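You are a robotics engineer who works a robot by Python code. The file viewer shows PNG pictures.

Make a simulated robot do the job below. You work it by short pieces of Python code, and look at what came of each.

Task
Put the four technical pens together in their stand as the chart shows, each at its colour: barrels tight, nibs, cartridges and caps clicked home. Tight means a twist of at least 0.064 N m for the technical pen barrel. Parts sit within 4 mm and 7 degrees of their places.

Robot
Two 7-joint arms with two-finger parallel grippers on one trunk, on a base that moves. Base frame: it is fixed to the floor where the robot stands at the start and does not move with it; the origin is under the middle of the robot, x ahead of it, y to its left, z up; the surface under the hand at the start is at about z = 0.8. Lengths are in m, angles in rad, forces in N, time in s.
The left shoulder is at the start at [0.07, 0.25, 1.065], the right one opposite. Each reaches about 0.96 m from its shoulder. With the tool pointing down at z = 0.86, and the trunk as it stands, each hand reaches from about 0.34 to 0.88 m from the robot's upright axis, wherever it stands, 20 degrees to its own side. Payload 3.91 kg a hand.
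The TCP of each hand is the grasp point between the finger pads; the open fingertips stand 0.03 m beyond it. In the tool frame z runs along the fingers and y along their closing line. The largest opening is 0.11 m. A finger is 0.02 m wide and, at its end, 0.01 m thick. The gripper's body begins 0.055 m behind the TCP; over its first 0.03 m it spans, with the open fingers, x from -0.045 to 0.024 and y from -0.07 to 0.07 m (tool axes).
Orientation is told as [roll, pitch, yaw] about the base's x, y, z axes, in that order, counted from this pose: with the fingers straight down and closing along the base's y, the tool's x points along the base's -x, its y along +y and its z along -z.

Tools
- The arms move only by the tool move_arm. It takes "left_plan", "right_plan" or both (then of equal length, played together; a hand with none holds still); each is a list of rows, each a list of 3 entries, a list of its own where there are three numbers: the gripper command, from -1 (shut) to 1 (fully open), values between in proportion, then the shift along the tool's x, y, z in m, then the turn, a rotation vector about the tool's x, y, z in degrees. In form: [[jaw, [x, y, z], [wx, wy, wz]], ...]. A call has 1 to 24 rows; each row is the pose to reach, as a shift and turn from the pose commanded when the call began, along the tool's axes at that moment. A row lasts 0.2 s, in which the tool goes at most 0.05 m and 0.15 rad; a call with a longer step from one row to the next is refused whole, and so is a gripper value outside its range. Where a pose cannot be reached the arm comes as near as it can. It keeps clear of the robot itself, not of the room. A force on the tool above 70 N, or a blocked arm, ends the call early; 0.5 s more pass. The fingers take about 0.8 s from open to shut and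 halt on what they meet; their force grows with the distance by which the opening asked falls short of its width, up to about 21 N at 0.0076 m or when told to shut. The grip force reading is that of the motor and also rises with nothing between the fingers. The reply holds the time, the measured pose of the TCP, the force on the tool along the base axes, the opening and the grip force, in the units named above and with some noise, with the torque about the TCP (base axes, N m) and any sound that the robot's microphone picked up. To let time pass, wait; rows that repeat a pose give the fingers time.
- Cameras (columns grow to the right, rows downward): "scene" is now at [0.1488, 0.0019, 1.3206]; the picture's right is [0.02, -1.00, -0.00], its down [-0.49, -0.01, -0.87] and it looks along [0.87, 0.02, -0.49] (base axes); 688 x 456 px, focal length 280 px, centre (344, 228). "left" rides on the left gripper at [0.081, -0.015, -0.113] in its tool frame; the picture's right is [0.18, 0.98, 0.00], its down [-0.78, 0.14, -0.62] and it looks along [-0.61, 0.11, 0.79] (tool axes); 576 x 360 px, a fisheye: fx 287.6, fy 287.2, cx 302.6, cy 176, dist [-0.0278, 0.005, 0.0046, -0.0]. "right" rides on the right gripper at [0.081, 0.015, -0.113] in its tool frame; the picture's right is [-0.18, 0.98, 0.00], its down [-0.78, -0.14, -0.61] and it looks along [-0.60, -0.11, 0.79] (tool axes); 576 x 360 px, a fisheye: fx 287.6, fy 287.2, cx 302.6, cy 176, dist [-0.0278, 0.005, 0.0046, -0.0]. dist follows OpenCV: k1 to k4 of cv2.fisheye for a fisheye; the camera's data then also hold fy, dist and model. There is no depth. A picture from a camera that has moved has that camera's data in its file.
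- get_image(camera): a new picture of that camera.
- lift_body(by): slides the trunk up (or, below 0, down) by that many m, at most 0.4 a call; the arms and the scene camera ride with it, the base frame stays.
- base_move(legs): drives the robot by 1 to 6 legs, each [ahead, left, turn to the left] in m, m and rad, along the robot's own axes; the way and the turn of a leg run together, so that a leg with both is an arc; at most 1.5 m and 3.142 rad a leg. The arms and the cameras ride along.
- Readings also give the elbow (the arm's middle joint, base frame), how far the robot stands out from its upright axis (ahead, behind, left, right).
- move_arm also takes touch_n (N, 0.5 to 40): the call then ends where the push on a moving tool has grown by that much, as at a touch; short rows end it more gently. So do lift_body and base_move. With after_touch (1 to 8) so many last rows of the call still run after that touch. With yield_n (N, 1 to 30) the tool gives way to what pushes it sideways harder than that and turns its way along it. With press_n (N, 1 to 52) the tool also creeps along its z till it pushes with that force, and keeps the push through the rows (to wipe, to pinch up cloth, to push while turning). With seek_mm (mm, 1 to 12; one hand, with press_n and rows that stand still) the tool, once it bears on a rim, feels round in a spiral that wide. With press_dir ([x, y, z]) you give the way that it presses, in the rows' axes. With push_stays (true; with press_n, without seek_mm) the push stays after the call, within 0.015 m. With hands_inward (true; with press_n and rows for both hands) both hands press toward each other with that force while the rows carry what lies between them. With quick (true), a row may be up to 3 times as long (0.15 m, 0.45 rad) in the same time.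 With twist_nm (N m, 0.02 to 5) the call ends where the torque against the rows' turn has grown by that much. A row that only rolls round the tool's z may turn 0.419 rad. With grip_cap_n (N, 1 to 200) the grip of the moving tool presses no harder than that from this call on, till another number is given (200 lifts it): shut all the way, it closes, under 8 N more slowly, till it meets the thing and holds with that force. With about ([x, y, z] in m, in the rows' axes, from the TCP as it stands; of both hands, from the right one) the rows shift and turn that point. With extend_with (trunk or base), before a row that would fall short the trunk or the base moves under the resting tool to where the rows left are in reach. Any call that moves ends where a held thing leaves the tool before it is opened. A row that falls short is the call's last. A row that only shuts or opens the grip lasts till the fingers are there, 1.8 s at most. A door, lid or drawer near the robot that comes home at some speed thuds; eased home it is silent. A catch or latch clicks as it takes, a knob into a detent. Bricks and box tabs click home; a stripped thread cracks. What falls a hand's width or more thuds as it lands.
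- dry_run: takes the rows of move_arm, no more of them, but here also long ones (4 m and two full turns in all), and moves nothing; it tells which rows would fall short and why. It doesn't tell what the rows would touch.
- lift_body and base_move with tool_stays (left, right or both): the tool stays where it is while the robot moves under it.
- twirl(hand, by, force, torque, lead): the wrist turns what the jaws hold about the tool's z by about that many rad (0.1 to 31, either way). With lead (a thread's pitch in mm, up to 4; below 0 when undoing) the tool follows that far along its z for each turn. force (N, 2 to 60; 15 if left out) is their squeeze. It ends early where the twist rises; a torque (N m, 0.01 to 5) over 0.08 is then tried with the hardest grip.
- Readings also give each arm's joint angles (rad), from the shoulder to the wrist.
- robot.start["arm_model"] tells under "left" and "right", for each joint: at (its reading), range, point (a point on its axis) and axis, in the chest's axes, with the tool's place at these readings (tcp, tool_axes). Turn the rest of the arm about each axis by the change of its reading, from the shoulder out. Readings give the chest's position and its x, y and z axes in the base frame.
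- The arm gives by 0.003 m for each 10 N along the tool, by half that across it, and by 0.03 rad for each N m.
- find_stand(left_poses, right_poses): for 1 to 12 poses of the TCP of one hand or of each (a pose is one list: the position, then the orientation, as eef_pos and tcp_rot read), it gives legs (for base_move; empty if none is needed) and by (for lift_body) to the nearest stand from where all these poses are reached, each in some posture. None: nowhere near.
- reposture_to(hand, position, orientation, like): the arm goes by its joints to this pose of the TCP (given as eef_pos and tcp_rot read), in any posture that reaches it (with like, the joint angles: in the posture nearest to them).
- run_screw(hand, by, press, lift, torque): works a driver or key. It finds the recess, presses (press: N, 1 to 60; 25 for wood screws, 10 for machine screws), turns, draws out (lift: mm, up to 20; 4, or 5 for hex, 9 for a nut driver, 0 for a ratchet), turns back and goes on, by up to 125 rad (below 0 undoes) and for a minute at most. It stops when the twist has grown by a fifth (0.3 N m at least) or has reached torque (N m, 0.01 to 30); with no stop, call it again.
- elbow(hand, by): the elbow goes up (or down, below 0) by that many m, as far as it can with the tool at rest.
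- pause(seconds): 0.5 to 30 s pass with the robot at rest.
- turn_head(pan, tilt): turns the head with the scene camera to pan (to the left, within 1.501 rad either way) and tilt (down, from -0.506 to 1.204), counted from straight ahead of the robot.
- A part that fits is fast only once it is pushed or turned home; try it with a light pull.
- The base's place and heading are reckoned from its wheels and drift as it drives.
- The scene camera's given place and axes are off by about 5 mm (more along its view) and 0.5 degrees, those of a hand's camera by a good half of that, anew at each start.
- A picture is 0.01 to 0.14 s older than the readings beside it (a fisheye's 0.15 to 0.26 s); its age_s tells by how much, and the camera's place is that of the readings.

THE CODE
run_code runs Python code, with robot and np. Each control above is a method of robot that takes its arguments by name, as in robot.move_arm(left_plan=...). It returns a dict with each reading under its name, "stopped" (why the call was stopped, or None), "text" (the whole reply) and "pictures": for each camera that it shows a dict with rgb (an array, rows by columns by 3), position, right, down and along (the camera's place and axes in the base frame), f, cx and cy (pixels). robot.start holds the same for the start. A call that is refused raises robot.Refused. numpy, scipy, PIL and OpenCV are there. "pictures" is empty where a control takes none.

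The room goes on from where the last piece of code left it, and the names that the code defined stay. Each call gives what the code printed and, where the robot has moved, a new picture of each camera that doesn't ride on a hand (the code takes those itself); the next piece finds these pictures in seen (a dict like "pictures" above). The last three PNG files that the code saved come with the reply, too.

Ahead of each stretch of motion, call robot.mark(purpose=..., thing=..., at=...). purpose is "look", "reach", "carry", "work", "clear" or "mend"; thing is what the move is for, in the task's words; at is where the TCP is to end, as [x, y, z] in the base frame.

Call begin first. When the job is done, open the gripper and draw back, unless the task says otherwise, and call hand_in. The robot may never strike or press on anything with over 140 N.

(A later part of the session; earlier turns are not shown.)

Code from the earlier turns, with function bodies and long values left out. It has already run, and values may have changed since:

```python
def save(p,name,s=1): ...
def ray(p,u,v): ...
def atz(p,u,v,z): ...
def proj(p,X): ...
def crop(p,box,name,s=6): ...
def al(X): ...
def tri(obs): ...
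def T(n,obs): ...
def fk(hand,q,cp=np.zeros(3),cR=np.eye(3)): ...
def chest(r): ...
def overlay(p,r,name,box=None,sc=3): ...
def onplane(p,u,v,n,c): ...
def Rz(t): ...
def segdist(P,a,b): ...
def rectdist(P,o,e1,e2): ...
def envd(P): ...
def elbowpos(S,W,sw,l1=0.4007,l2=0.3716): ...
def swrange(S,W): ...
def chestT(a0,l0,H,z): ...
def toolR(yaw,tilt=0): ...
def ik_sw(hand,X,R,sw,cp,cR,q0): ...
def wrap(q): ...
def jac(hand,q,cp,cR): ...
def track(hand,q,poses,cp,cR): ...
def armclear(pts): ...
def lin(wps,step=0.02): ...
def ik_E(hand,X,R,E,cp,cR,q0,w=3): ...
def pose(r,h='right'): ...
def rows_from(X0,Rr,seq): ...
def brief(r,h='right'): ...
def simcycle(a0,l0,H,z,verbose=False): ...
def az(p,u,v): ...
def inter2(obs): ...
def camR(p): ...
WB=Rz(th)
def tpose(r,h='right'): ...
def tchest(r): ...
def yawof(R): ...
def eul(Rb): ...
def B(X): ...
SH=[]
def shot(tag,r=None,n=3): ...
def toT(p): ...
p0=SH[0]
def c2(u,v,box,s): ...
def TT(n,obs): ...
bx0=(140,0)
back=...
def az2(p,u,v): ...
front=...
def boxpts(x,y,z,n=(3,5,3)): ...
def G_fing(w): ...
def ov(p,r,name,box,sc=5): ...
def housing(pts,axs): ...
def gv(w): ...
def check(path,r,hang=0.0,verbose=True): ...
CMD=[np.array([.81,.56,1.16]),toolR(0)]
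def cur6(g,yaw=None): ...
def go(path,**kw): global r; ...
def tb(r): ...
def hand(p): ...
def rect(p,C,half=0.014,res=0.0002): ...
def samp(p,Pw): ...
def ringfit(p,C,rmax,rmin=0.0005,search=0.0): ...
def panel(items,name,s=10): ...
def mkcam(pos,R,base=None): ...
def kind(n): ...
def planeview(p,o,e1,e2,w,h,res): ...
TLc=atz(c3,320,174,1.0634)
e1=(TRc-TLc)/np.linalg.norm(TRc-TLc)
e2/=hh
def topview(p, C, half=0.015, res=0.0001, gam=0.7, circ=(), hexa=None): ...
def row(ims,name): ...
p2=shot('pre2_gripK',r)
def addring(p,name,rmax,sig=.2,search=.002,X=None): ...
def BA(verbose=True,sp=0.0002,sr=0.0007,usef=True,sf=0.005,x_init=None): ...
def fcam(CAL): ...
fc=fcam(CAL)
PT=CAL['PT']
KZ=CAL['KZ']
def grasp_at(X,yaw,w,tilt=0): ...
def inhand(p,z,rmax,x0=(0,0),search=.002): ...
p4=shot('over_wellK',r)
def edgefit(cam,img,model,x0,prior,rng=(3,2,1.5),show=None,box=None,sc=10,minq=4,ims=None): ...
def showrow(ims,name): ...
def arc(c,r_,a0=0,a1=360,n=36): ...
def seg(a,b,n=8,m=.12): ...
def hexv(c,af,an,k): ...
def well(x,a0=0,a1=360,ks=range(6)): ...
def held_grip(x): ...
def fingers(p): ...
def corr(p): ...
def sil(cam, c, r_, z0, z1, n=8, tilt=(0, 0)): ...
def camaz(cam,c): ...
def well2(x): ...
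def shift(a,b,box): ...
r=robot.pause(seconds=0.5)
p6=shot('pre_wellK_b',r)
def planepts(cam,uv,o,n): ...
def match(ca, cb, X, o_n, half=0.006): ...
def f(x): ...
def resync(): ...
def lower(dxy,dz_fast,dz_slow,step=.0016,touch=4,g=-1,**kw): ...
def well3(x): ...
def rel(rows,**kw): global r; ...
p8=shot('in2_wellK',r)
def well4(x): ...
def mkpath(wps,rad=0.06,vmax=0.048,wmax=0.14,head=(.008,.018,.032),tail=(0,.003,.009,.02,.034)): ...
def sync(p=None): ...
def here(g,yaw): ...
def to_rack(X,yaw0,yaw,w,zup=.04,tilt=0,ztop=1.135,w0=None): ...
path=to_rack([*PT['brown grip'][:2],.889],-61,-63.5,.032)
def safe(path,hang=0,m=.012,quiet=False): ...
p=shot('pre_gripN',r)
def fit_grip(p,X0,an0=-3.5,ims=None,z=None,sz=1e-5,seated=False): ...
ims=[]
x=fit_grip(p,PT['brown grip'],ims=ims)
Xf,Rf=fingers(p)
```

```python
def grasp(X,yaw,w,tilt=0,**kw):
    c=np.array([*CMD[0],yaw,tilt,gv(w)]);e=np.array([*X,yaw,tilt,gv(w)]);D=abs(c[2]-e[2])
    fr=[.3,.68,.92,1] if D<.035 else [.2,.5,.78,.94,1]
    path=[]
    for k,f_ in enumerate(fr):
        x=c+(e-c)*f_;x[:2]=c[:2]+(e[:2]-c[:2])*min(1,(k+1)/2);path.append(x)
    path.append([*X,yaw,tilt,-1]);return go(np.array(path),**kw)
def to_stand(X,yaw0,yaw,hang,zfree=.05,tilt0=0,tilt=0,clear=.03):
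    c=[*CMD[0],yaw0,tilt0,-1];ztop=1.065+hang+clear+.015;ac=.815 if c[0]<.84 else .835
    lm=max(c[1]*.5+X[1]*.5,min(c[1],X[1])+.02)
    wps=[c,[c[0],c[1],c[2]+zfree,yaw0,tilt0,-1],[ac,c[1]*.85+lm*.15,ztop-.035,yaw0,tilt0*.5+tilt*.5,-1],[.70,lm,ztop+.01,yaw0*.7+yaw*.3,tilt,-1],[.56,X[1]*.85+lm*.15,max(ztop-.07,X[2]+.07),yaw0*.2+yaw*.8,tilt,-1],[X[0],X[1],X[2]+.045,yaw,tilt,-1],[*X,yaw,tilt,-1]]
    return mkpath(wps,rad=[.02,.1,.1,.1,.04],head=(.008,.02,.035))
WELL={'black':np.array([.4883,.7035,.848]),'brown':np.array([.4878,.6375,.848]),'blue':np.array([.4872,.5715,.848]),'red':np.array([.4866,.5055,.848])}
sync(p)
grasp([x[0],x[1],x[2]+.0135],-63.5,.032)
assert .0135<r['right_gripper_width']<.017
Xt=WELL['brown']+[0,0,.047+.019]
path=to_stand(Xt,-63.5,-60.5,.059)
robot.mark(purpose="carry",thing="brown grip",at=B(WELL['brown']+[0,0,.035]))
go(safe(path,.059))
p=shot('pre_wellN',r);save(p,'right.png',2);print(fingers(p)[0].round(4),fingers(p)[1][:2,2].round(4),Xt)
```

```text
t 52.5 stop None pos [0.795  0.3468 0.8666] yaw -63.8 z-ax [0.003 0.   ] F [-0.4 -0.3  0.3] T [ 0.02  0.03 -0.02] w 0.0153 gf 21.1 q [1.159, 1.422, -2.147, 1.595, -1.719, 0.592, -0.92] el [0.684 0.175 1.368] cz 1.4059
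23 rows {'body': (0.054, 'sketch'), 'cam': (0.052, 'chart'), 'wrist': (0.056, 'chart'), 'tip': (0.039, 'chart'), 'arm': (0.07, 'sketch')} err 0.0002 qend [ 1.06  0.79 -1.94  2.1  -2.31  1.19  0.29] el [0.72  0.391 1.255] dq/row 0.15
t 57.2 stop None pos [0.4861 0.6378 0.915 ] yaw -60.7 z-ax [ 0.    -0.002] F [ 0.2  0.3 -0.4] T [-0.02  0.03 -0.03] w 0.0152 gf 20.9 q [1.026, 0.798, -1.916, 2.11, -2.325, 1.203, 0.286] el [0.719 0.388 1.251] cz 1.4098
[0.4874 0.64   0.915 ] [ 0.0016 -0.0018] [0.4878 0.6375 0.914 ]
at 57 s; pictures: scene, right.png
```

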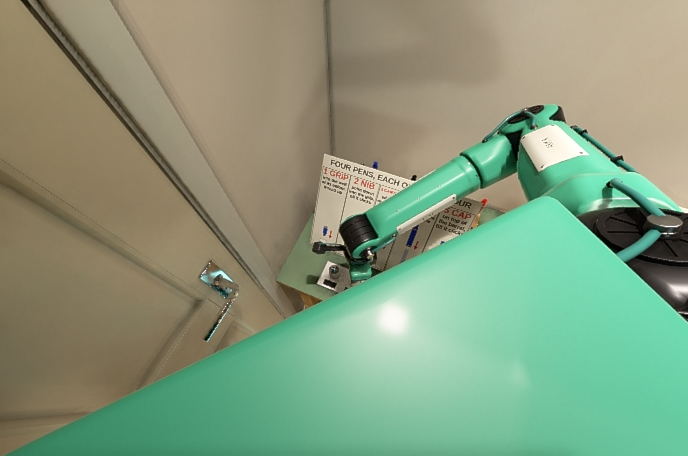

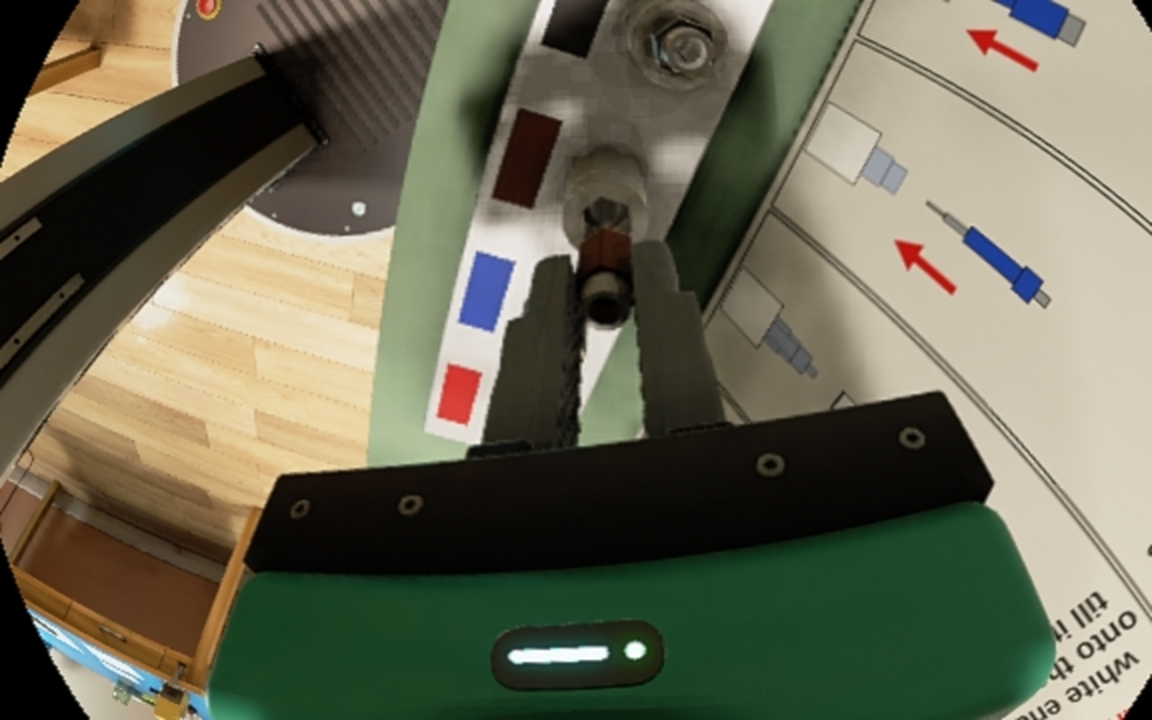

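```python
def fit_well(p,W,ims=None,rng=(4,2,1.5)):
    c=corr(p);a0=camaz(c,W)
    def m(x):
        X,Y,Z,zb,ro=x;cc=[X,Y,Z]
        return [(arc(cc,ro,a0+95,a0+135,10),0),(arc(cc,ro,a0-110,a0-90,5),0),(arc(cc,ro,a0-75,a0+75,20),0),(arc([X,Y,zb],ro,a0-70,a0+70,16),0)]+sil(c,cc,ro,Z-.003,zb+.003)+[(seg(hexv(cc,.0169,0,k),hexv(cc,.0169,0,k+1),6,.2),0) for k in(1,2)]
    x,sd,e,n=edgefit(c,p['rgb'],m,[*W,.8123,.0148],[.002,.002,1e-5,.0005,.0001],show=ims,minq=2.5,rng=rng)
    print('well',x.round(4),'err %.2f'%e,n);return x[:3]
def fit_heldgrip(p,z,ims=None):
    x,sd,e,n=edgefit(fc,p['rgb'],held_grip,[.0,0,z,.0157,.0045,0,0],[.002,.001,1e-5,.0003,.0003,.01,.05],show=ims)
    print('held',x.round(4),'err %.2f'%e,n);return np.array([x[0]+x[5]*.033,x[1],z+.033])
ims=[]
Wm=fit_well(p,WELL['brown'],ims);tipf=fit_heldgrip(p,.0141,ims)
fit_well(p6,WELL['black'],ims);print(fit_heldgrip(p6,.014))
showrow(ims,'a.png')
Xf,Rf=fingers(p);print(tipf,(Xf+Rf@tipf).round(4),Wm.round(4))
```

```text
well [0.4876 0.6404 0.848  0.8122 0.0147] err 0.29 71
held [ 0.      0.0007  0.0141  0.0157  0.0056 -0.0393 -0.01  ] err 0.34 59
well [0.4882 0.7038 0.848  0.8129 0.0149] err 0.20 77
held [ 0.0011  0.      0.014   0.0156  0.0046 -0.0131  0.0015] err 0.18 57
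[0.00063714 0.000013   0.047     ]
[-0.00126392  0.00065418  0.0471    ] [0.4887 0.6391 0.8679] [0.4876 0.6404 0.848 ]
at 57 s; pictures: a.png
```

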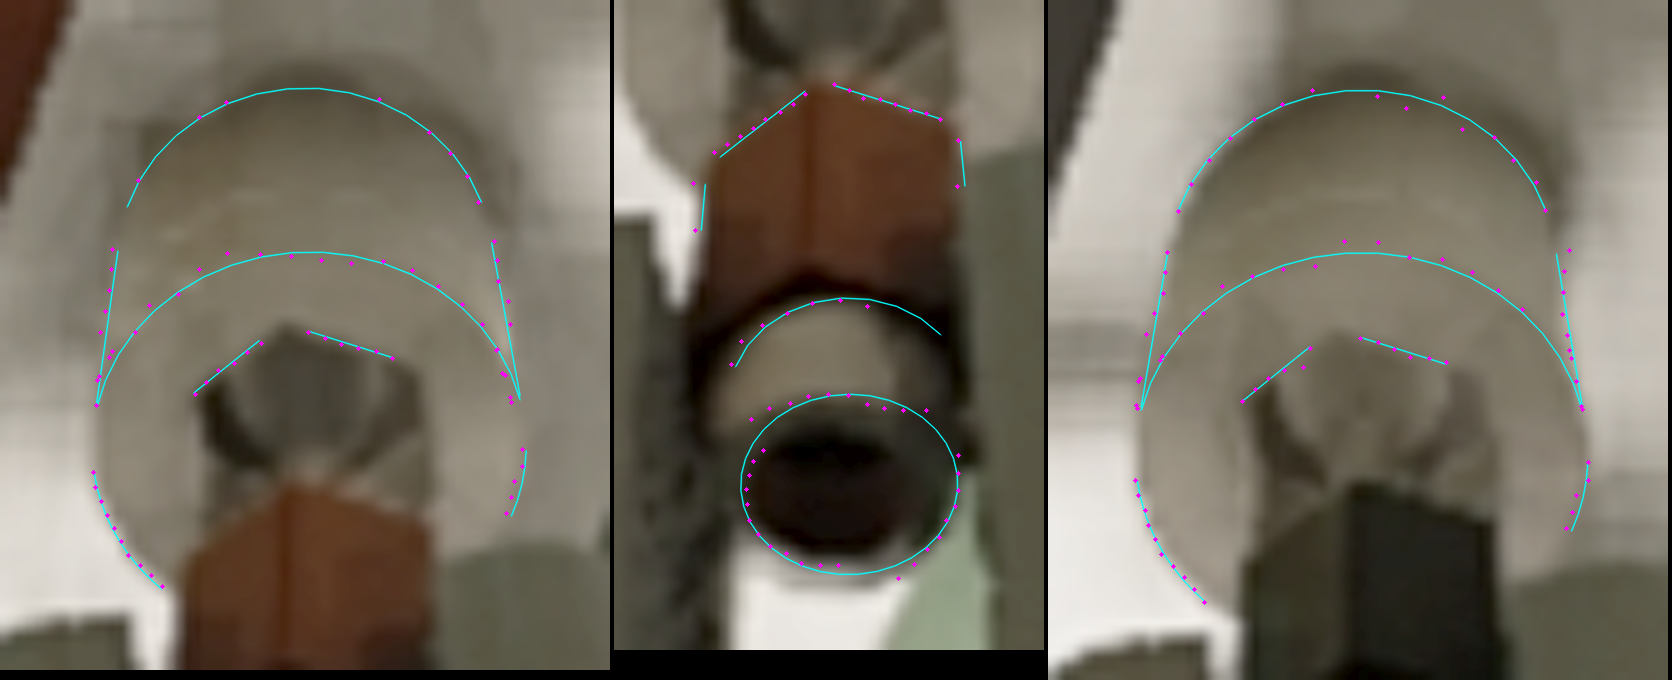

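```python
def fit_heldgrip(p,z,ims=None):
    x,sd,e,n=edgefit(fc,p['rgb'],lambda x:held_grip([x[0],x[1],z,.0157,.0045,0,0])[1:3],[0,-.0001],[.002,.00005],show=ims,rng=(4,2,1.5))
    print('held',x.round(4),'err %.2f'%e,n);return np.array([x[0],x[1],z+.033])
ims=[];fit_heldgrip(p6,.014,ims);fit_heldgrip(p4,.014,ims)
tipf=fit_heldgrip(p,.0141,ims);showrow(ims,'a.png')
print((Xf+Rf@tipf).round(4),Wm.round(4))
```

```text
held [ 0.0006 -0.0001] err 0.12 16
held [ 0.0009 -0.0001] err 0.25 16
held [-0.0012  0.0003] err 0.10 15
[0.4883 0.639  0.8679] [0.4876 0.6404 0.848 ]
at 57 s; pictures: a.png
```

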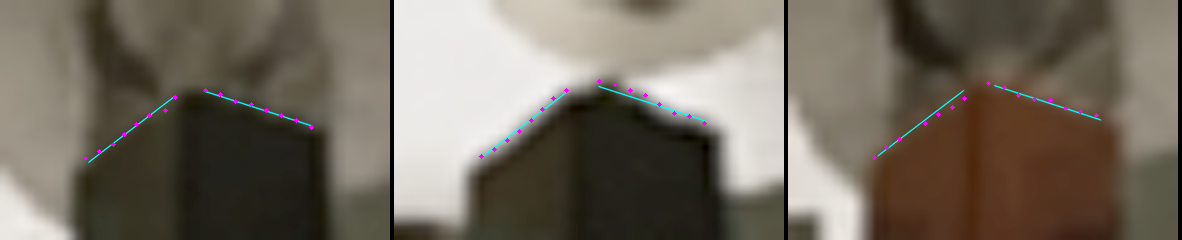

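```python
sync(p)
def lower(dxy,dz_fast,dz_slow,yaw=None,step=.002,touch=4,g=-1,tilt=None,fast=.005,**kw):
    """rows straight down in the world, keeping the tool's turn"""
    zs=list(np.linspace(0,dz_fast,max(2,int(np.ceil(dz_fast/fast)))+1)[1:])+list(dz_fast+np.linspace(0,dz_slow,int(np.ceil(dz_slow/step))+1)[1:])
    zs[0]*=.6
    R1=CMD[1] if yaw is None else toolR(yaw,tilt or 0)
    rows=rows_from(CMD[0],CMD[1],[(g,CMD[0]+[dxy[0],dxy[1],-z],R1) for z in zs])
    return rel(rows,touch_n=touch,**kw)
def look(tag,box=(255,70,355,200),s=6):
    p=shot(tag,r);panel([(p,box)],'a.png',s);Xf,Rf=fingers(p);print('fingers',Xf.round(4),Rf[:2,2].round(4),'yaw %.1f'%yawof(Rf));sync(p);return p
robot.mark(purpose="work",thing="brown grip into its well",at=B(WELL['brown']+[0,0,.035]))
lower((Wm-(Xf+Rf@tipf))[:2],.015,.022)
p=look('in_wellN');Xf,Rf=fingers(p);print((Xf+Rf@tipf).round(4))
```

```text
t 59.2 stop stopped in row 7 (right hand): the force on the tool changed by as much as was asked; the commanded pose now lies on the row's line, as far along as the tool got pos [0.4848 0.6386 0.8955] yaw -60.7 z-ax [ 0.    -0.002] F [ 0.3 -0.3 -0.7] T [ 0.02  0.04 -0.01] w 0.0152 gf 21.0 q [0.995, 0.778, -1.918, 2.065, -2.349, 1.178, 0.283] el [0.711 0.393 1.242] cz 1.4098
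   >> stopped in row 7 (right hand): the force on the tool changed by as much as was asked; the commanded pose now lies on the row's line, as far along as the tool got
fingers [0.4866 0.6392 0.8949] [ 0.     -0.0014] yaw -60.8
[0.4874 0.6383 0.8478]
at 59 s; pictures: scene, a.png
```

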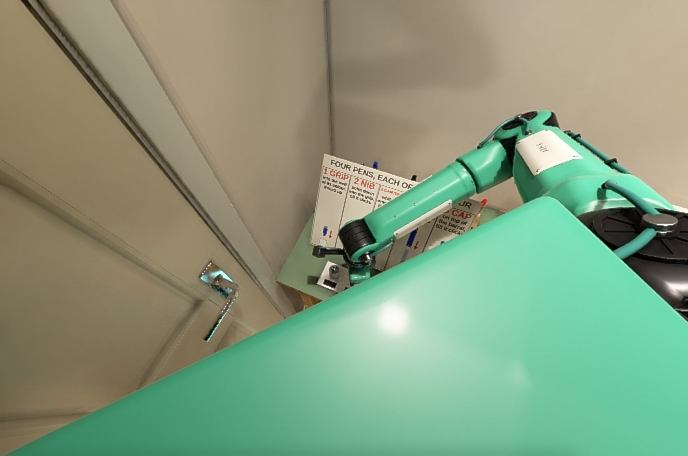

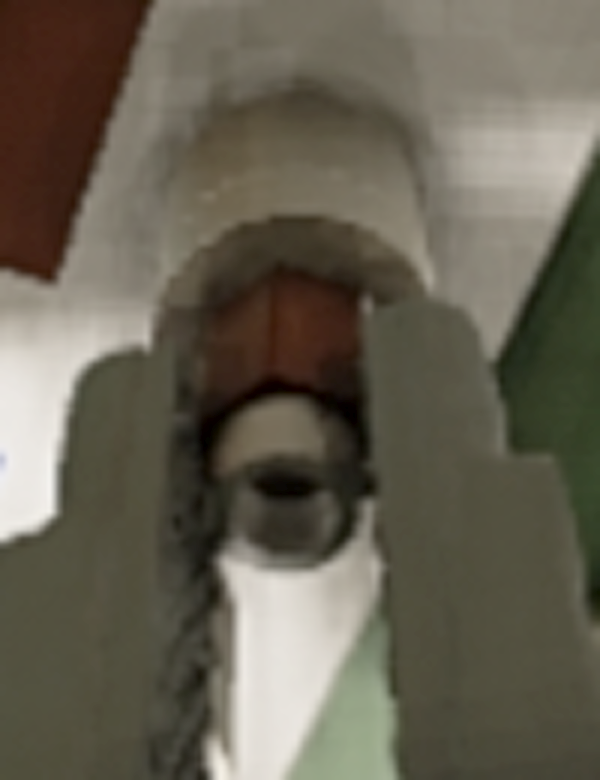

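```python
def fit_well2(p,W,ims=None):
    c=corr(p);a0=camaz(c,W)
    def m(x):
        X,Y,Z,zb,ro=x;cc=[X,Y,Z]
        return [(arc(cc,ro,a0-70,a0+70,24),0),(arc([X,Y,zb],ro,a0-70,a0+70,16),0)]+sil(c,cc,ro,Z-.004,zb+.003)
    x,sd,e,n=edgefit(c,p['rgb'],m,[*W,.8123,.0148],[.002,.002,1e-5,.0005,.00005],show=ims,minq=2.5,rng=(4,2,1.5))
    print('well',x.round(4),'err %.2f'%e,n);return x[:3]
ims=[];W2=fit_well2(p,Wm,ims);t2=fit_heldgrip(p,.0141,ims);showrow(ims,'a.png')
print('well in fingers',(Rf.T@(W2-Xf)).round(4),t2)
pp=SH[-2];print(pp['tag'],'black grip in that picture',fit_grip(pp,[.4883,.7035,.869],an0=0,z=.869,seated=True))
ca,cb=corr(pp),corr(p)
Xc2=planepts(ca,[(420,52),(441,66),(428,92),(447,86),(484,118),(515,143),(448,120),(400,170)],TLc,np.cross(e1,e2))
print('chart',np.array([match(ca,cb,X,(e1,e2))[2]*1e3 for X in Xc2]).round(1).tolist())
```

```text
well [0.488  0.6382 0.848  0.8115 0.0148] err 0.18 49
held [-0.0006 -0.0001] err 0.32 15
well in fingers [-0.0015  0.0008  0.0469] [-0.00063954 -0.00008182  0.0471    ]
grip [0.4886 0.7058 0.869  0.0545 0.0043 0.0068] angle 3.1 err 0.33 74
pre_wellN black grip in that picture [0.48864973 0.70580441 0.86899987 0.05450502 0.00431696 0.00683311]
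chart [[1.2, -0.8], [1.4, -1.0], [1.4, -0.8], [1.2, -1.0], [1.4, -1.2], [1.4, -1.4], [1.4, -1.2], [1.6, -1.0]]
at 59 s; pictures: a.png
```

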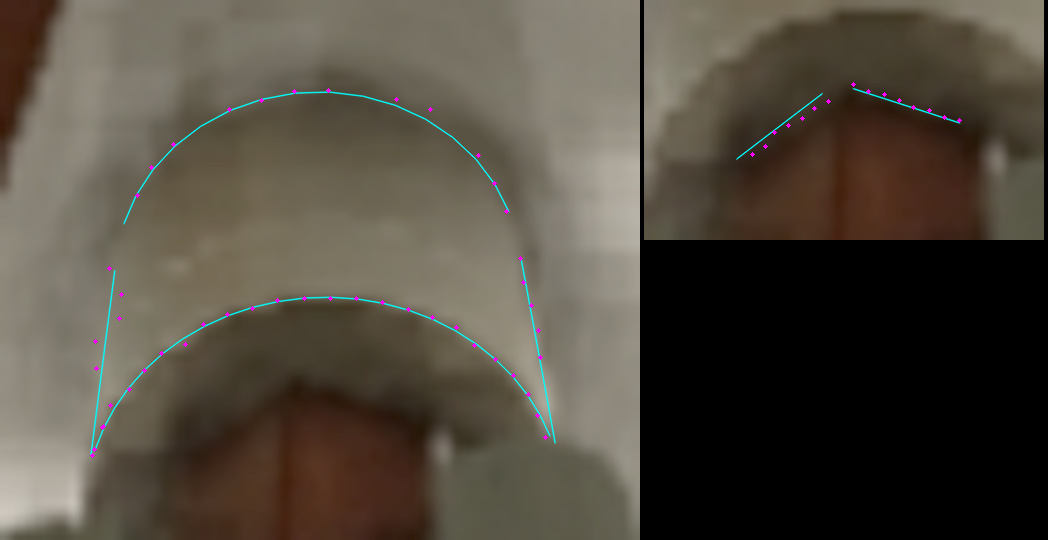

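```python
def nudge_down(dx,dy,depth,step=.002,touch=4,**kw):
    n=int(np.ceil(depth/step));rows=[[-1,[dx,dy,0.],[0,0,0]]]+[[-1,[dx,dy,float(z)],[0,0,0]] for z in np.linspace(0,depth,n+1)[1:]]
    return rel(rows,touch_n=touch,**kw)
nudge_down(-.0004,.0008,.017)
p=look('in2_wellN');Xf,Rf=fingers(p);print((Xf+Rf@tipf).round(4))
ims=[];W2=fit_well2(p,W2,ims);print('well in fingers',(Rf.T@(W2-Xf)).round(4))
```

```text
t 60.5 stop stopped in row 4 (right hand): the force on the tool changed by as much as was asked; the commanded pose now lies on the row's line, as far along as the tool got pos [0.4859 0.6373 0.895 ] yaw -60.7 z-ax [ 0.    -0.002] F [ 0.2 -0.1 -0.3] T [ 0.02  0.01 -0.02] w 0.0152 gf 21.2 q [0.993, 0.78, -1.918, 2.063, -2.347, 1.176, 0.279] el [0.712 0.39  1.242] cz 1.4098
   >> stopped in row 4 (right hand): the force on the tool changed by as much as was asked; the commanded pose now lies on the row's line, as far along as the tool got
fingers [0.4869 0.6397 0.8957] [ 0.0031 -0.0013] yaw -60.8
[0.4878 0.6388 0.8486]
well [0.488  0.6381 0.848  0.8119 0.015 ] err 0.19 50
well in fingers [-0.0018  0.0001  0.0477]
at 61 s; pictures: scene, a.png
```

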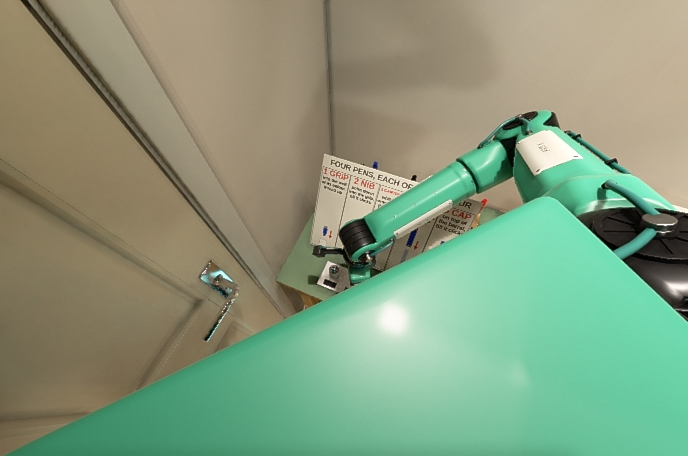

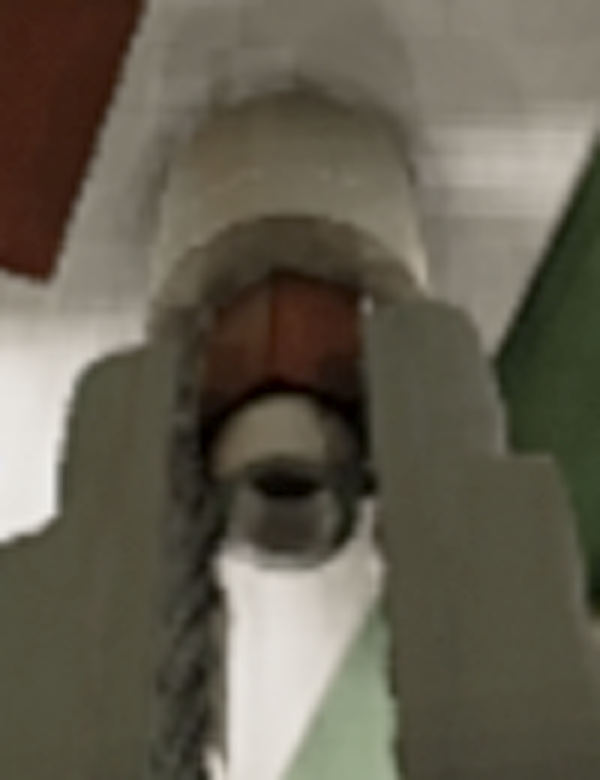

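```python
nudge_down(-.0007,0,.017)
p=look('in3_wellN');Xf,Rf=fingers(p);print((Xf+Rf@tipf).round(4))
ims=[];W2=fit_well2(p,W2,ims);print('well in fingers',(Rf.T@(W2-Xf)).round(4))
```

```text
t 61.7 stop stopped in row 3 (right hand): the force on the tool changed by as much as was asked; the commanded pose now lies on the row's line, as far along as the tool got pos [0.4859 0.6379 0.8949] yaw -60.7 z-ax [ 0.    -0.002] F [ 0.4 -0.5 -0.2] T [ 0.02 -0.02  0.  ] w 0.0152 gf 20.3 q [0.993, 0.784, -1.916, 2.065, -2.349, 1.176, 0.278] el [0.711 0.39  1.242] cz 1.4098
   >> stopped in row 3 (right hand): the force on the tool changed by as much as was asked; the commanded pose now lies on the row's line, as far along as the tool got
fingers [0.488  0.6397 0.8956] [ 0.0022 -0.0019] yaw -60.8
[0.4889 0.6387 0.8485]
well [0.4887 0.6383 0.848  0.8117 0.0148] err 0.18 49
well in fingers [-0.0014 -0.0002  0.0476]
at 62 s; pictures: scene, a.png
```

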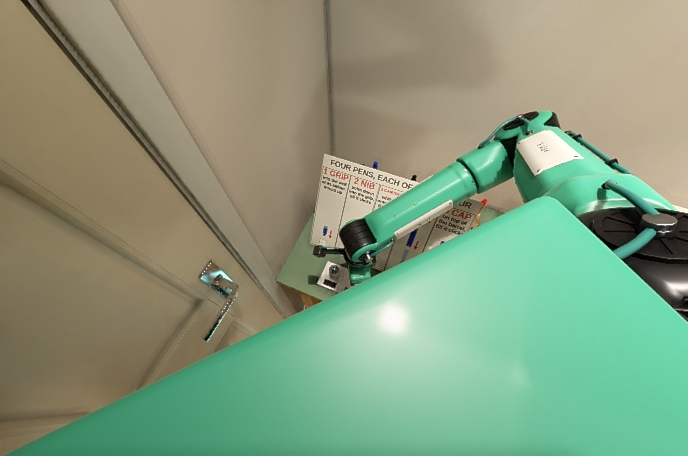

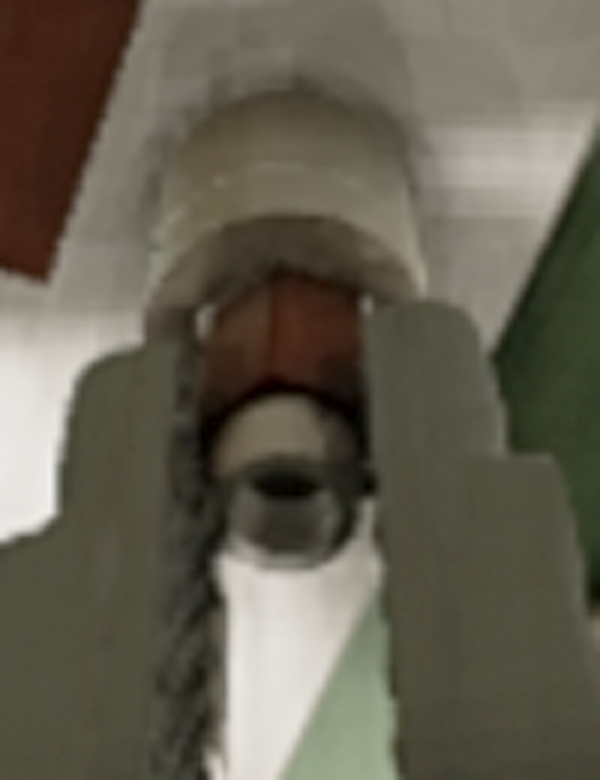

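```python
rel([[-1,[0,0,0],[0,0,0]]]*2,press_n=8,seek_mm=2)
p=look('in4_wellN');Xf,Rf=fingers(p);print((Xf+Rf@tipf).round(4))
ims=[];W2=fit_well2(p,W2,ims);print('well in fingers',(Rf.T@(W2-Xf)).round(4))
```

```text
t 79.4 stop None pos [0.4869 0.6377 0.8836] yaw -60.8 z-ax [-0.004  0.006] F [-4.3  3.6  7. ] T [0.07 0.17 0.06] w 0.0153 gf 21.1 q [0.932, 0.789, -1.868, 2.035, -2.37, 1.171, 0.243] el [0.707 0.379 1.23 ] cz 1.4096
   >> the right tool went since the first touch: [0.0006, -0.0003, -0.0003]
fingers [0.4884 0.6385 0.884 ] [-0.0019  0.0064] yaw -61.0
[0.4892 0.6379 0.8369]
well [0.4886 0.6374 0.848  0.8113 0.0148] err 0.21 47
well in fingers [-0.0013 -0.0005  0.036 ]
at 79 s; pictures: scene, a.png
```

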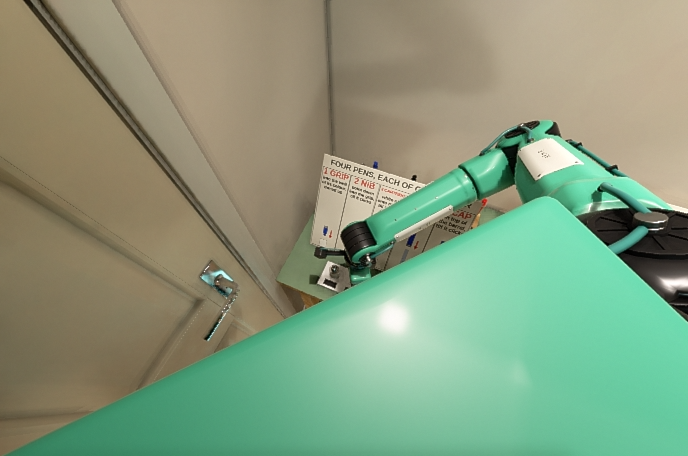

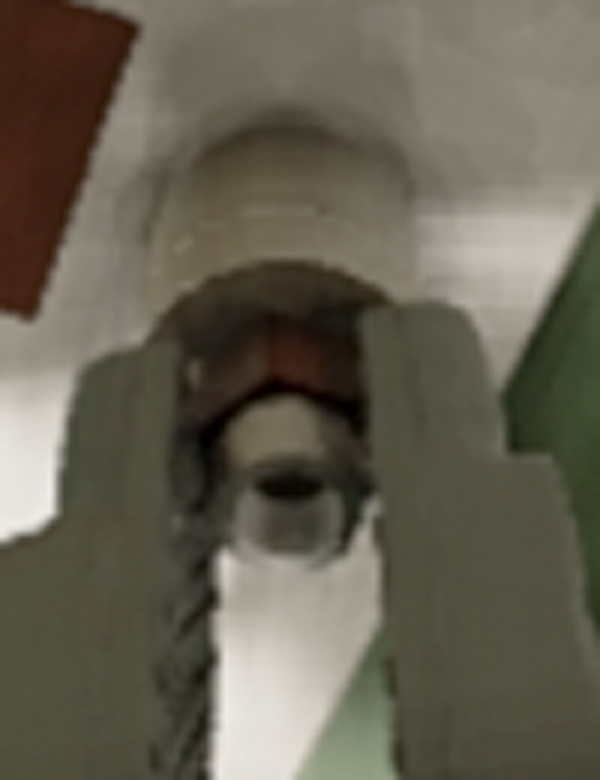

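```python
c0=corr(p0)
FR={}
for k,a in front.items():
    FR[k]=atz(c0,*c2(*a,bx0,5),KZ[kind(k)]);print(k,FR[k].round(4),PT[k].round(4) if k in PT else '')
for k in back: print(k,PT[k].round(4))
def syncF(p):
    sync(p);F=WB.T@np.array(r['right_wrist_force'])
    if np.linalg.norm(F)>2: CMD[0]=CMD[0]-F*[.00015,.00015,.0003]
syncF(p)
off=np.r_[(np.array([.8075,.4855])-FR['black grip'][:2]+PT['blue cap'][:2]-FR['blue cap'][:2])/2,0];print(off)
for k in FR:
    if k not in PT: PT[k]=FR[k]+off
path=to_rack([*PT['blue grip'][:2],.891],-61,-63.5,.032)
robot.mark(purpose="reach",thing="blue grip",at=B([*PT['blue grip'][:2],.865]))
go(safe(path))
p=shot('pre_gripB',r);save(p,'right.png',2);Xf,Rf=fingers(p);print(Xf.round(4),Rf[:2,2].round(4))
ims=[];x=fit_grip(p,PT['blue grip'],ims=ims);showrow(ims,'a.png');print(Rf.T@(x[:3]-Xf))
```

```text
brown grip [0.7999 0.3475 0.8524] [0.7984 0.3482 0.8524]
brown cap [0.8029 0.3926 0.8462] [0.8012 0.3936 0.8462]
red cart [0.804  0.4395 0.8628] [0.8042 0.4407 0.8627]
black grip [0.8073 0.4848 0.8524] [0.807  0.4852 0.8524]
blue cap [0.8104 0.531  0.8462] [0.8096 0.5308 0.8462]
red grip [0.8123 0.5771 0.8524] 
black cap [0.8152 0.623  0.8462] 
brown cart [0.817  0.6691 0.8628] 
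blue grip [0.8201 0.7157 0.8524] 
red cap [0.8229 0.7621 0.8462] 
red barrel [0.857  0.3443 0.9015]
blue nib [0.8579 0.3931 0.8783]
blue cart [0.8614 0.4371 0.8628]
brown barrel [0.8646 0.4817 0.9015]
black nib [0.8669 0.5279 0.8783]
black barrel [0.8708 0.5741 0.9015]
red nib [0.8711 0.6201 0.8783]
black cart [0.8736 0.6652 0.8628]
blue barrel [0.8773 0.712  0.9015]
brown nib [0.8786 0.7575 0.8783]
[-0.00030447  0.00020807  0.        ]
20 rows {'body': (0.048, 'chart'), 'cam': (0.067, 'lwall'), 'wrist': (0.065, 'chart'), 'tip': (0.032, 'chart'), 'arm': (0.059, 'chart')} err 0.0002 qend [ 1.09  0.76 -1.68  1.18 -1.74  1.04 -0.71] el [0.721 0.413 1.27 ] dq/row 0.15
t 84.5 stop None pos [0.8186 0.7155 0.8894] yaw -63.1 z-ax [ 0.007 -0.004] F [ 0.  -0.4 -0.7] T [-0.03 -0.03 -0.01] w 0.0322 gf 0.0 q [1.094, 0.768, -1.674, 1.203, -1.766, 1.047, -0.698] el [0.725 0.411 1.269] cz 1.4084
[0.8203 0.7175 0.8894] [ 0.0071 -0.0044]
grip [ 0.8205  0.7157  0.8524 -0.0225  0.0044  0.0066] angle -1.3 err 0.20 101
[-0.00143639 -0.00078557  0.03696916]
at 85 s; pictures: scene, right.png, a.png
```

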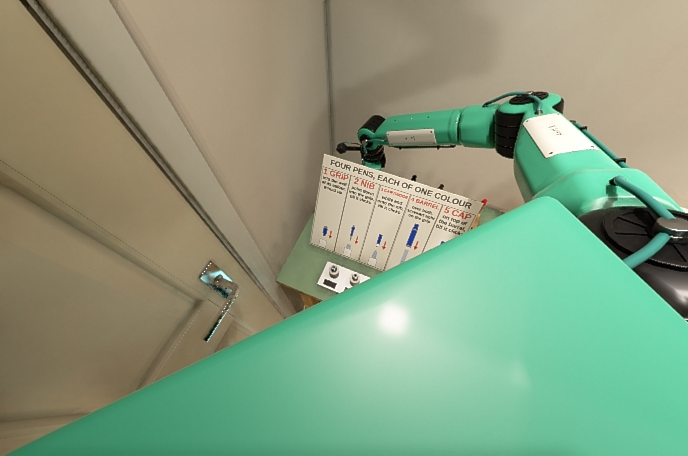

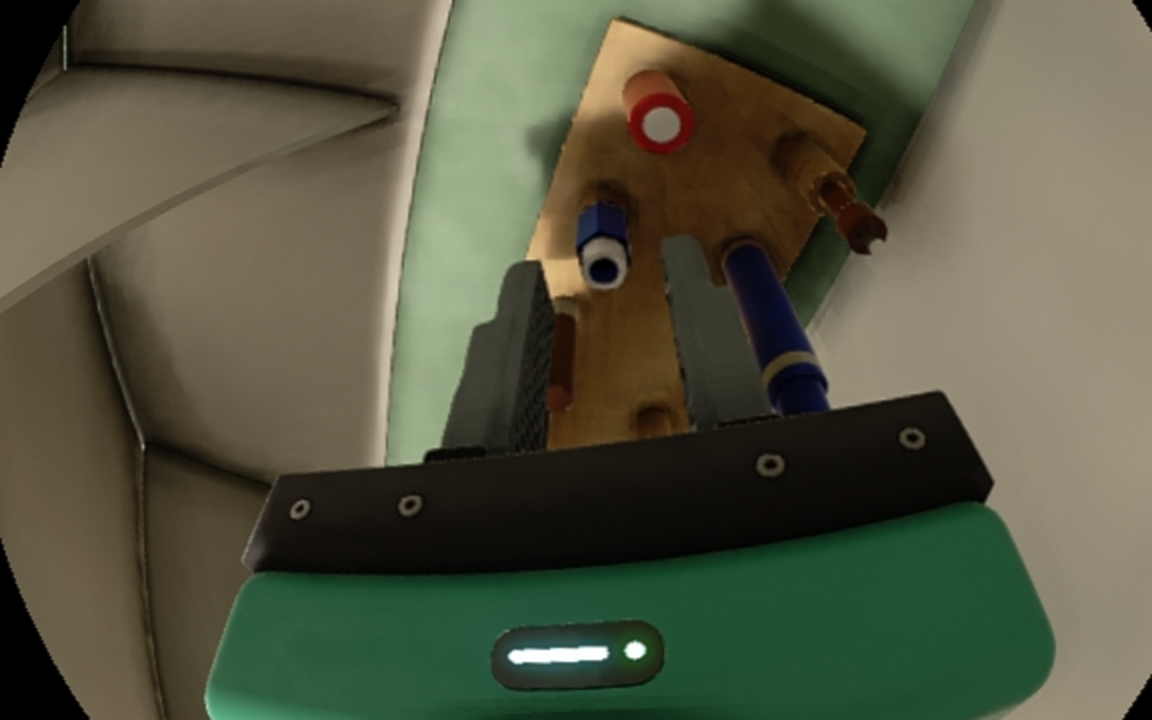

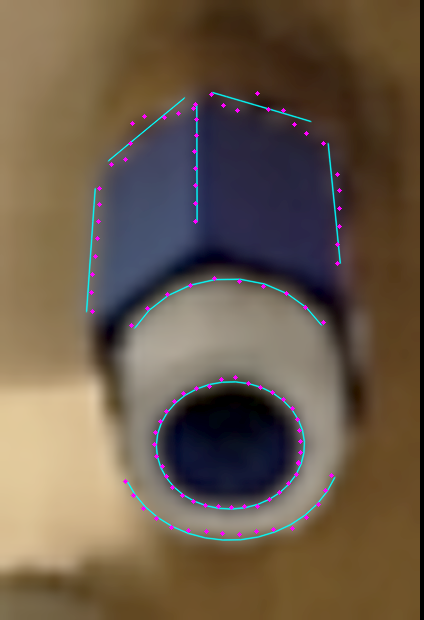

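```python
sync(p)
grasp([x[0],x[1],x[2]+.0135],-63.5,.032)
assert .0135<r['right_gripper_width']<.017
ph_=shot('held_gripB',r);zt=fingers(ph_)[0][2]-KZ['grip'];print('zt',zt,fingers(ph_)[0].round(4),fingers(ph_)[1][:2,2].round(4))
WELL['brown']=np.array([.4881,.6379,.848]);WELL['blue']=np.array([.4877,.5723,.848]);WELL['red']=np.array([.4873,.5067,.848])
Xt=WELL['blue']+[0,0,.047+.019]
path=to_stand(Xt,-63.5,-60.5,.059)
robot.mark(purpose="carry",thing="blue grip",at=B(WELL['blue']+[0,0,.035]))
go(safe(path,.059))
pa=shot('pre_wellB0',r);Xf,Rf=fingers(pa);print(Xf.round(4),Rf[:2,2].round(4),Xt)
ims=[];Wm=fit_well(pa,WELL['blue'],ims);print((Rf.T@(Wm-Xf)).round(4))
r=robot.pause(seconds=.5);tb(r)
p=shot('pre_wellB',r);Xf,Rf=fingers(p);print(Xf.round(4),Rf[:2,2].round(4),Xt)
Wm=fit_well(p,WELL['blue'],ims);print((Rf.T@(Wm-Xf)).round(4));tipf=fit_heldgrip(p,zt,ims);showrow(ims,'a.png');save(p,'right.png',2)
```

```text
t 86.3 stop None pos [0.8194 0.7141 0.8659] yaw -64.0 z-ax [-0.005 -0.003] F [ 0.2  0.6 -0.1] T [-0.02 -0.    0.02] w 0.0151 gf 20.9 q [1.058, 0.74, -1.669, 1.14, -1.752, 1.016, -0.717] el [0.715 0.415 1.256] cz 1.4084
zt 0.014187805078903826 [0.8194 0.7142 0.8666] [-0.0038 -0.0017]
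21 rows {'body': (0.047, 'wall'), 'cam': (0.067, 'lwall'), 'wrist': (0.065, 'chart'), 'tip': (0.039, 'chart'), 'arm': (0.049, 'chart')} err 0.0002 qend [ 0.92  0.95 -1.89  2.21 -2.44  1.19  0.25] el [0.713 0.319 1.254] dq/row 0.16
t 90.6 stop None pos [0.4836 0.574  0.9165] yaw -60.8 z-ax [-0.008 -0.004] F [ 0.1  0.2 -0.9] T [-0.02  0.02  0.01] w 0.0151 gf 20.8 q [0.922, 0.951, -1.892, 2.22, -2.436, 1.199, 0.262] el [0.714 0.321 1.255] cz 1.4091
[0.4849 0.5742 0.9168] [-0.005  -0.0039] [0.4877 0.5723 0.914 ]
well [0.4856 0.5733 0.848  0.8124 0.0148] err 0.32 70
[-0.0011  0.0006  0.0688]
t 91.1 stop None pos [0.4837 0.574  0.9168] yaw -60.8 z-ax [-0.008 -0.004] F [ 0.2 -0.6  0. ] T [-0.02  0.01  0.02] w 0.0151 gf 21.3 q [0.922, 0.953, -1.892, 2.222, -2.436, 1.201, 0.262] el [0.714 0.321 1.255] cz 1.4091
[0.485  0.5742 0.9171] [-0.0049 -0.0039] [0.4877 0.5723 0.914 ]
well [0.4866 0.5719 0.848  0.8123 0.015 ] err 0.29 72
[-0.0027  0.0007  0.069 ]
held [ 0.0002 -0.0001] err 0.20 16
at 91 s; pictures: scene, a.png, right.png
```

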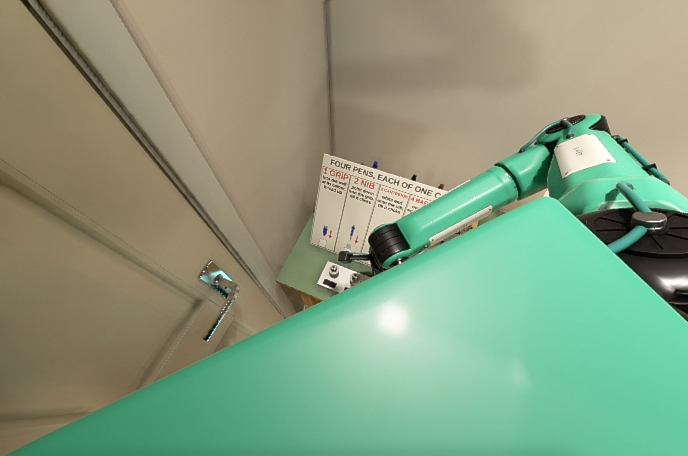

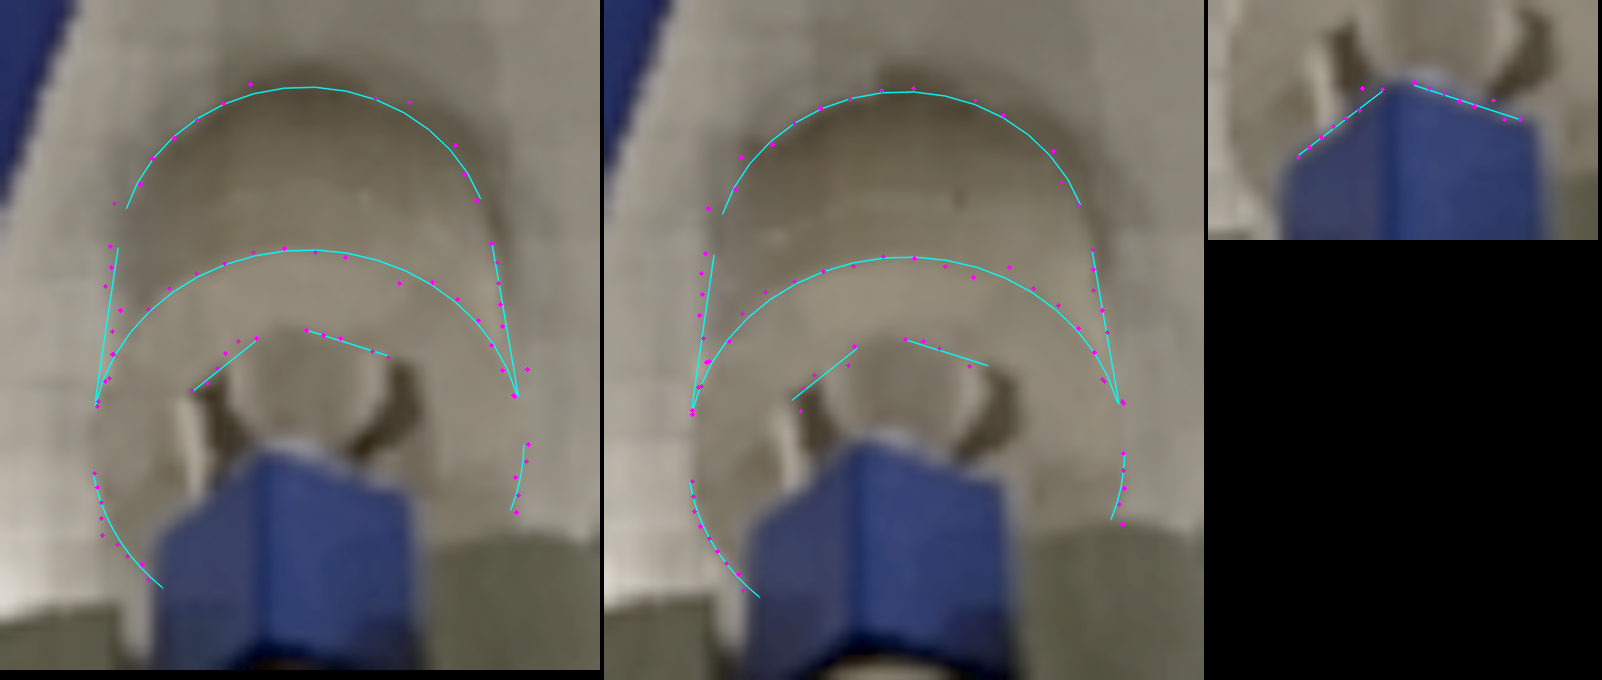

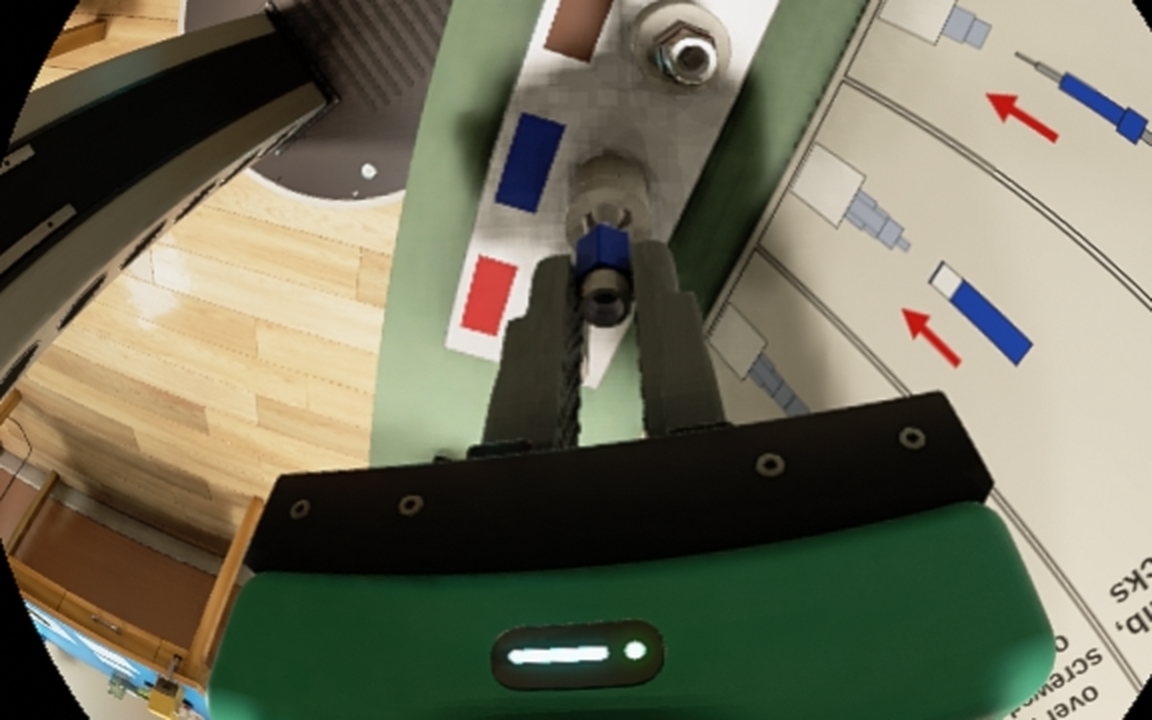

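```python
def press_in(target,tipf,yaw,dz,n,F,tilt=0,**kw):
    """centre the held tip over target while going down dz, then keep pressing with F"""
    R1=toolR(yaw,tilt);X1=np.array(target)-R1@tipf;X1[2]=CMD[0][2]
    seq=[(-1,X1-[0,0,dz*min(1,(k+.5)/3)],R1) for k in range(n)]
    return rel(rows_from(CMD[0],CMD[1],seq),press_n=F,**kw)
sync(p)
robot.mark(purpose="work",thing="blue grip into its well",at=B(WELL['blue']+[0,0,.035]))
press_in(Wm,tipf,-60.5,.008,11,8)
p=look('in_wellB');Xf,Rf=fingers(p);print((Xf+Rf@tipf).round(4))
ims=[];W2=fit_well2(p,Wm,ims);print('well in fingers',(Rf.T@(W2-Xf)).round(4),tipf)
```

```text
t 93.6 stop None pos [0.4854 0.5704 0.8843] yaw -60.4 z-ax [-0.001  0.003] F [0.1 2.5 1.1] T [ 0.12  0.07 -0.03] w 0.0151 gf 21.5 q [0.873, 0.93, -1.902, 2.147, -2.491, 1.148, 0.251] el [0.709 0.32  1.242] cz 1.4091
fingers [0.4879 0.5711 0.8859] [-0.0005  0.0009] yaw -60.4
[0.4877 0.5713 0.8387]
well [0.4873 0.5722 0.848  0.8123 0.0148] err 0.20 50
well in fingers [ 0.0012 -0.      0.0379] [ 0.0002297  -0.00009786  0.04718781]
at 94 s; pictures: scene, a.png
```

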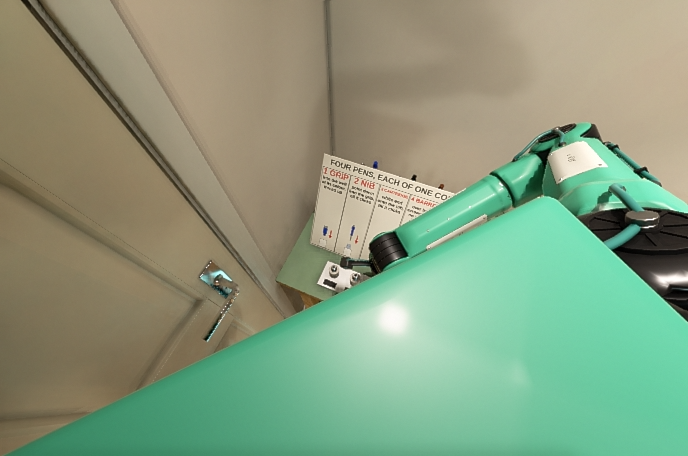

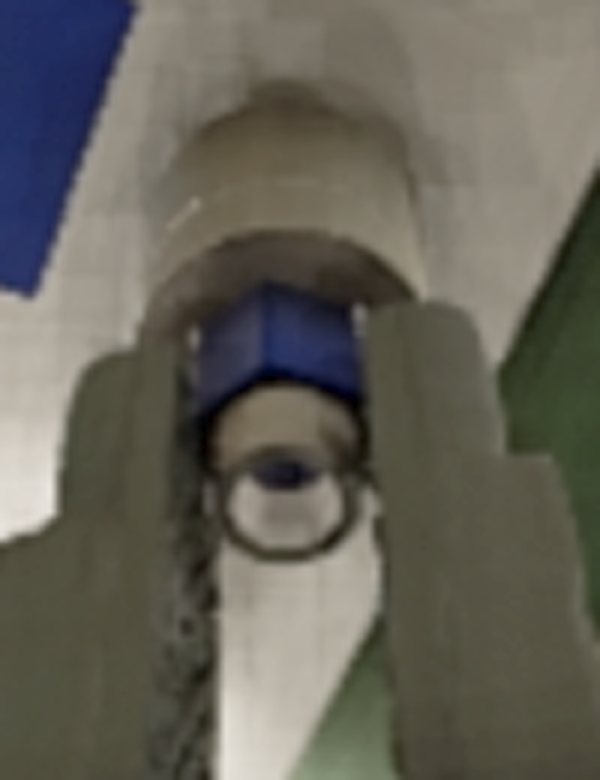

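```python
rel([[-1,[0,0,0],[0,0,0]]]*3,press_n=8)
p=look('in2_wellB');Xf,Rf=fingers(p);print((Xf+Rf@tipf).round(4))
```

```text
t 94.4 stop None pos [0.4872 0.5705 0.883 ] yaw -60.3 z-ax [-0.001  0.   ] F [-1.1  0.4  7.3] T [-0.03  0.05 -0.05] w 0.0152 gf 20.8 q [0.871, 0.929, -1.901, 2.142, -2.484, 1.147, 0.246] el [0.706 0.322 1.239] cz 1.4088
fingers [0.4871 0.5719 0.8844] [-0.0013 -0.0008] yaw -60.3
[0.4868 0.572  0.8372]
at 94 s; pictures: scene, a.png
```

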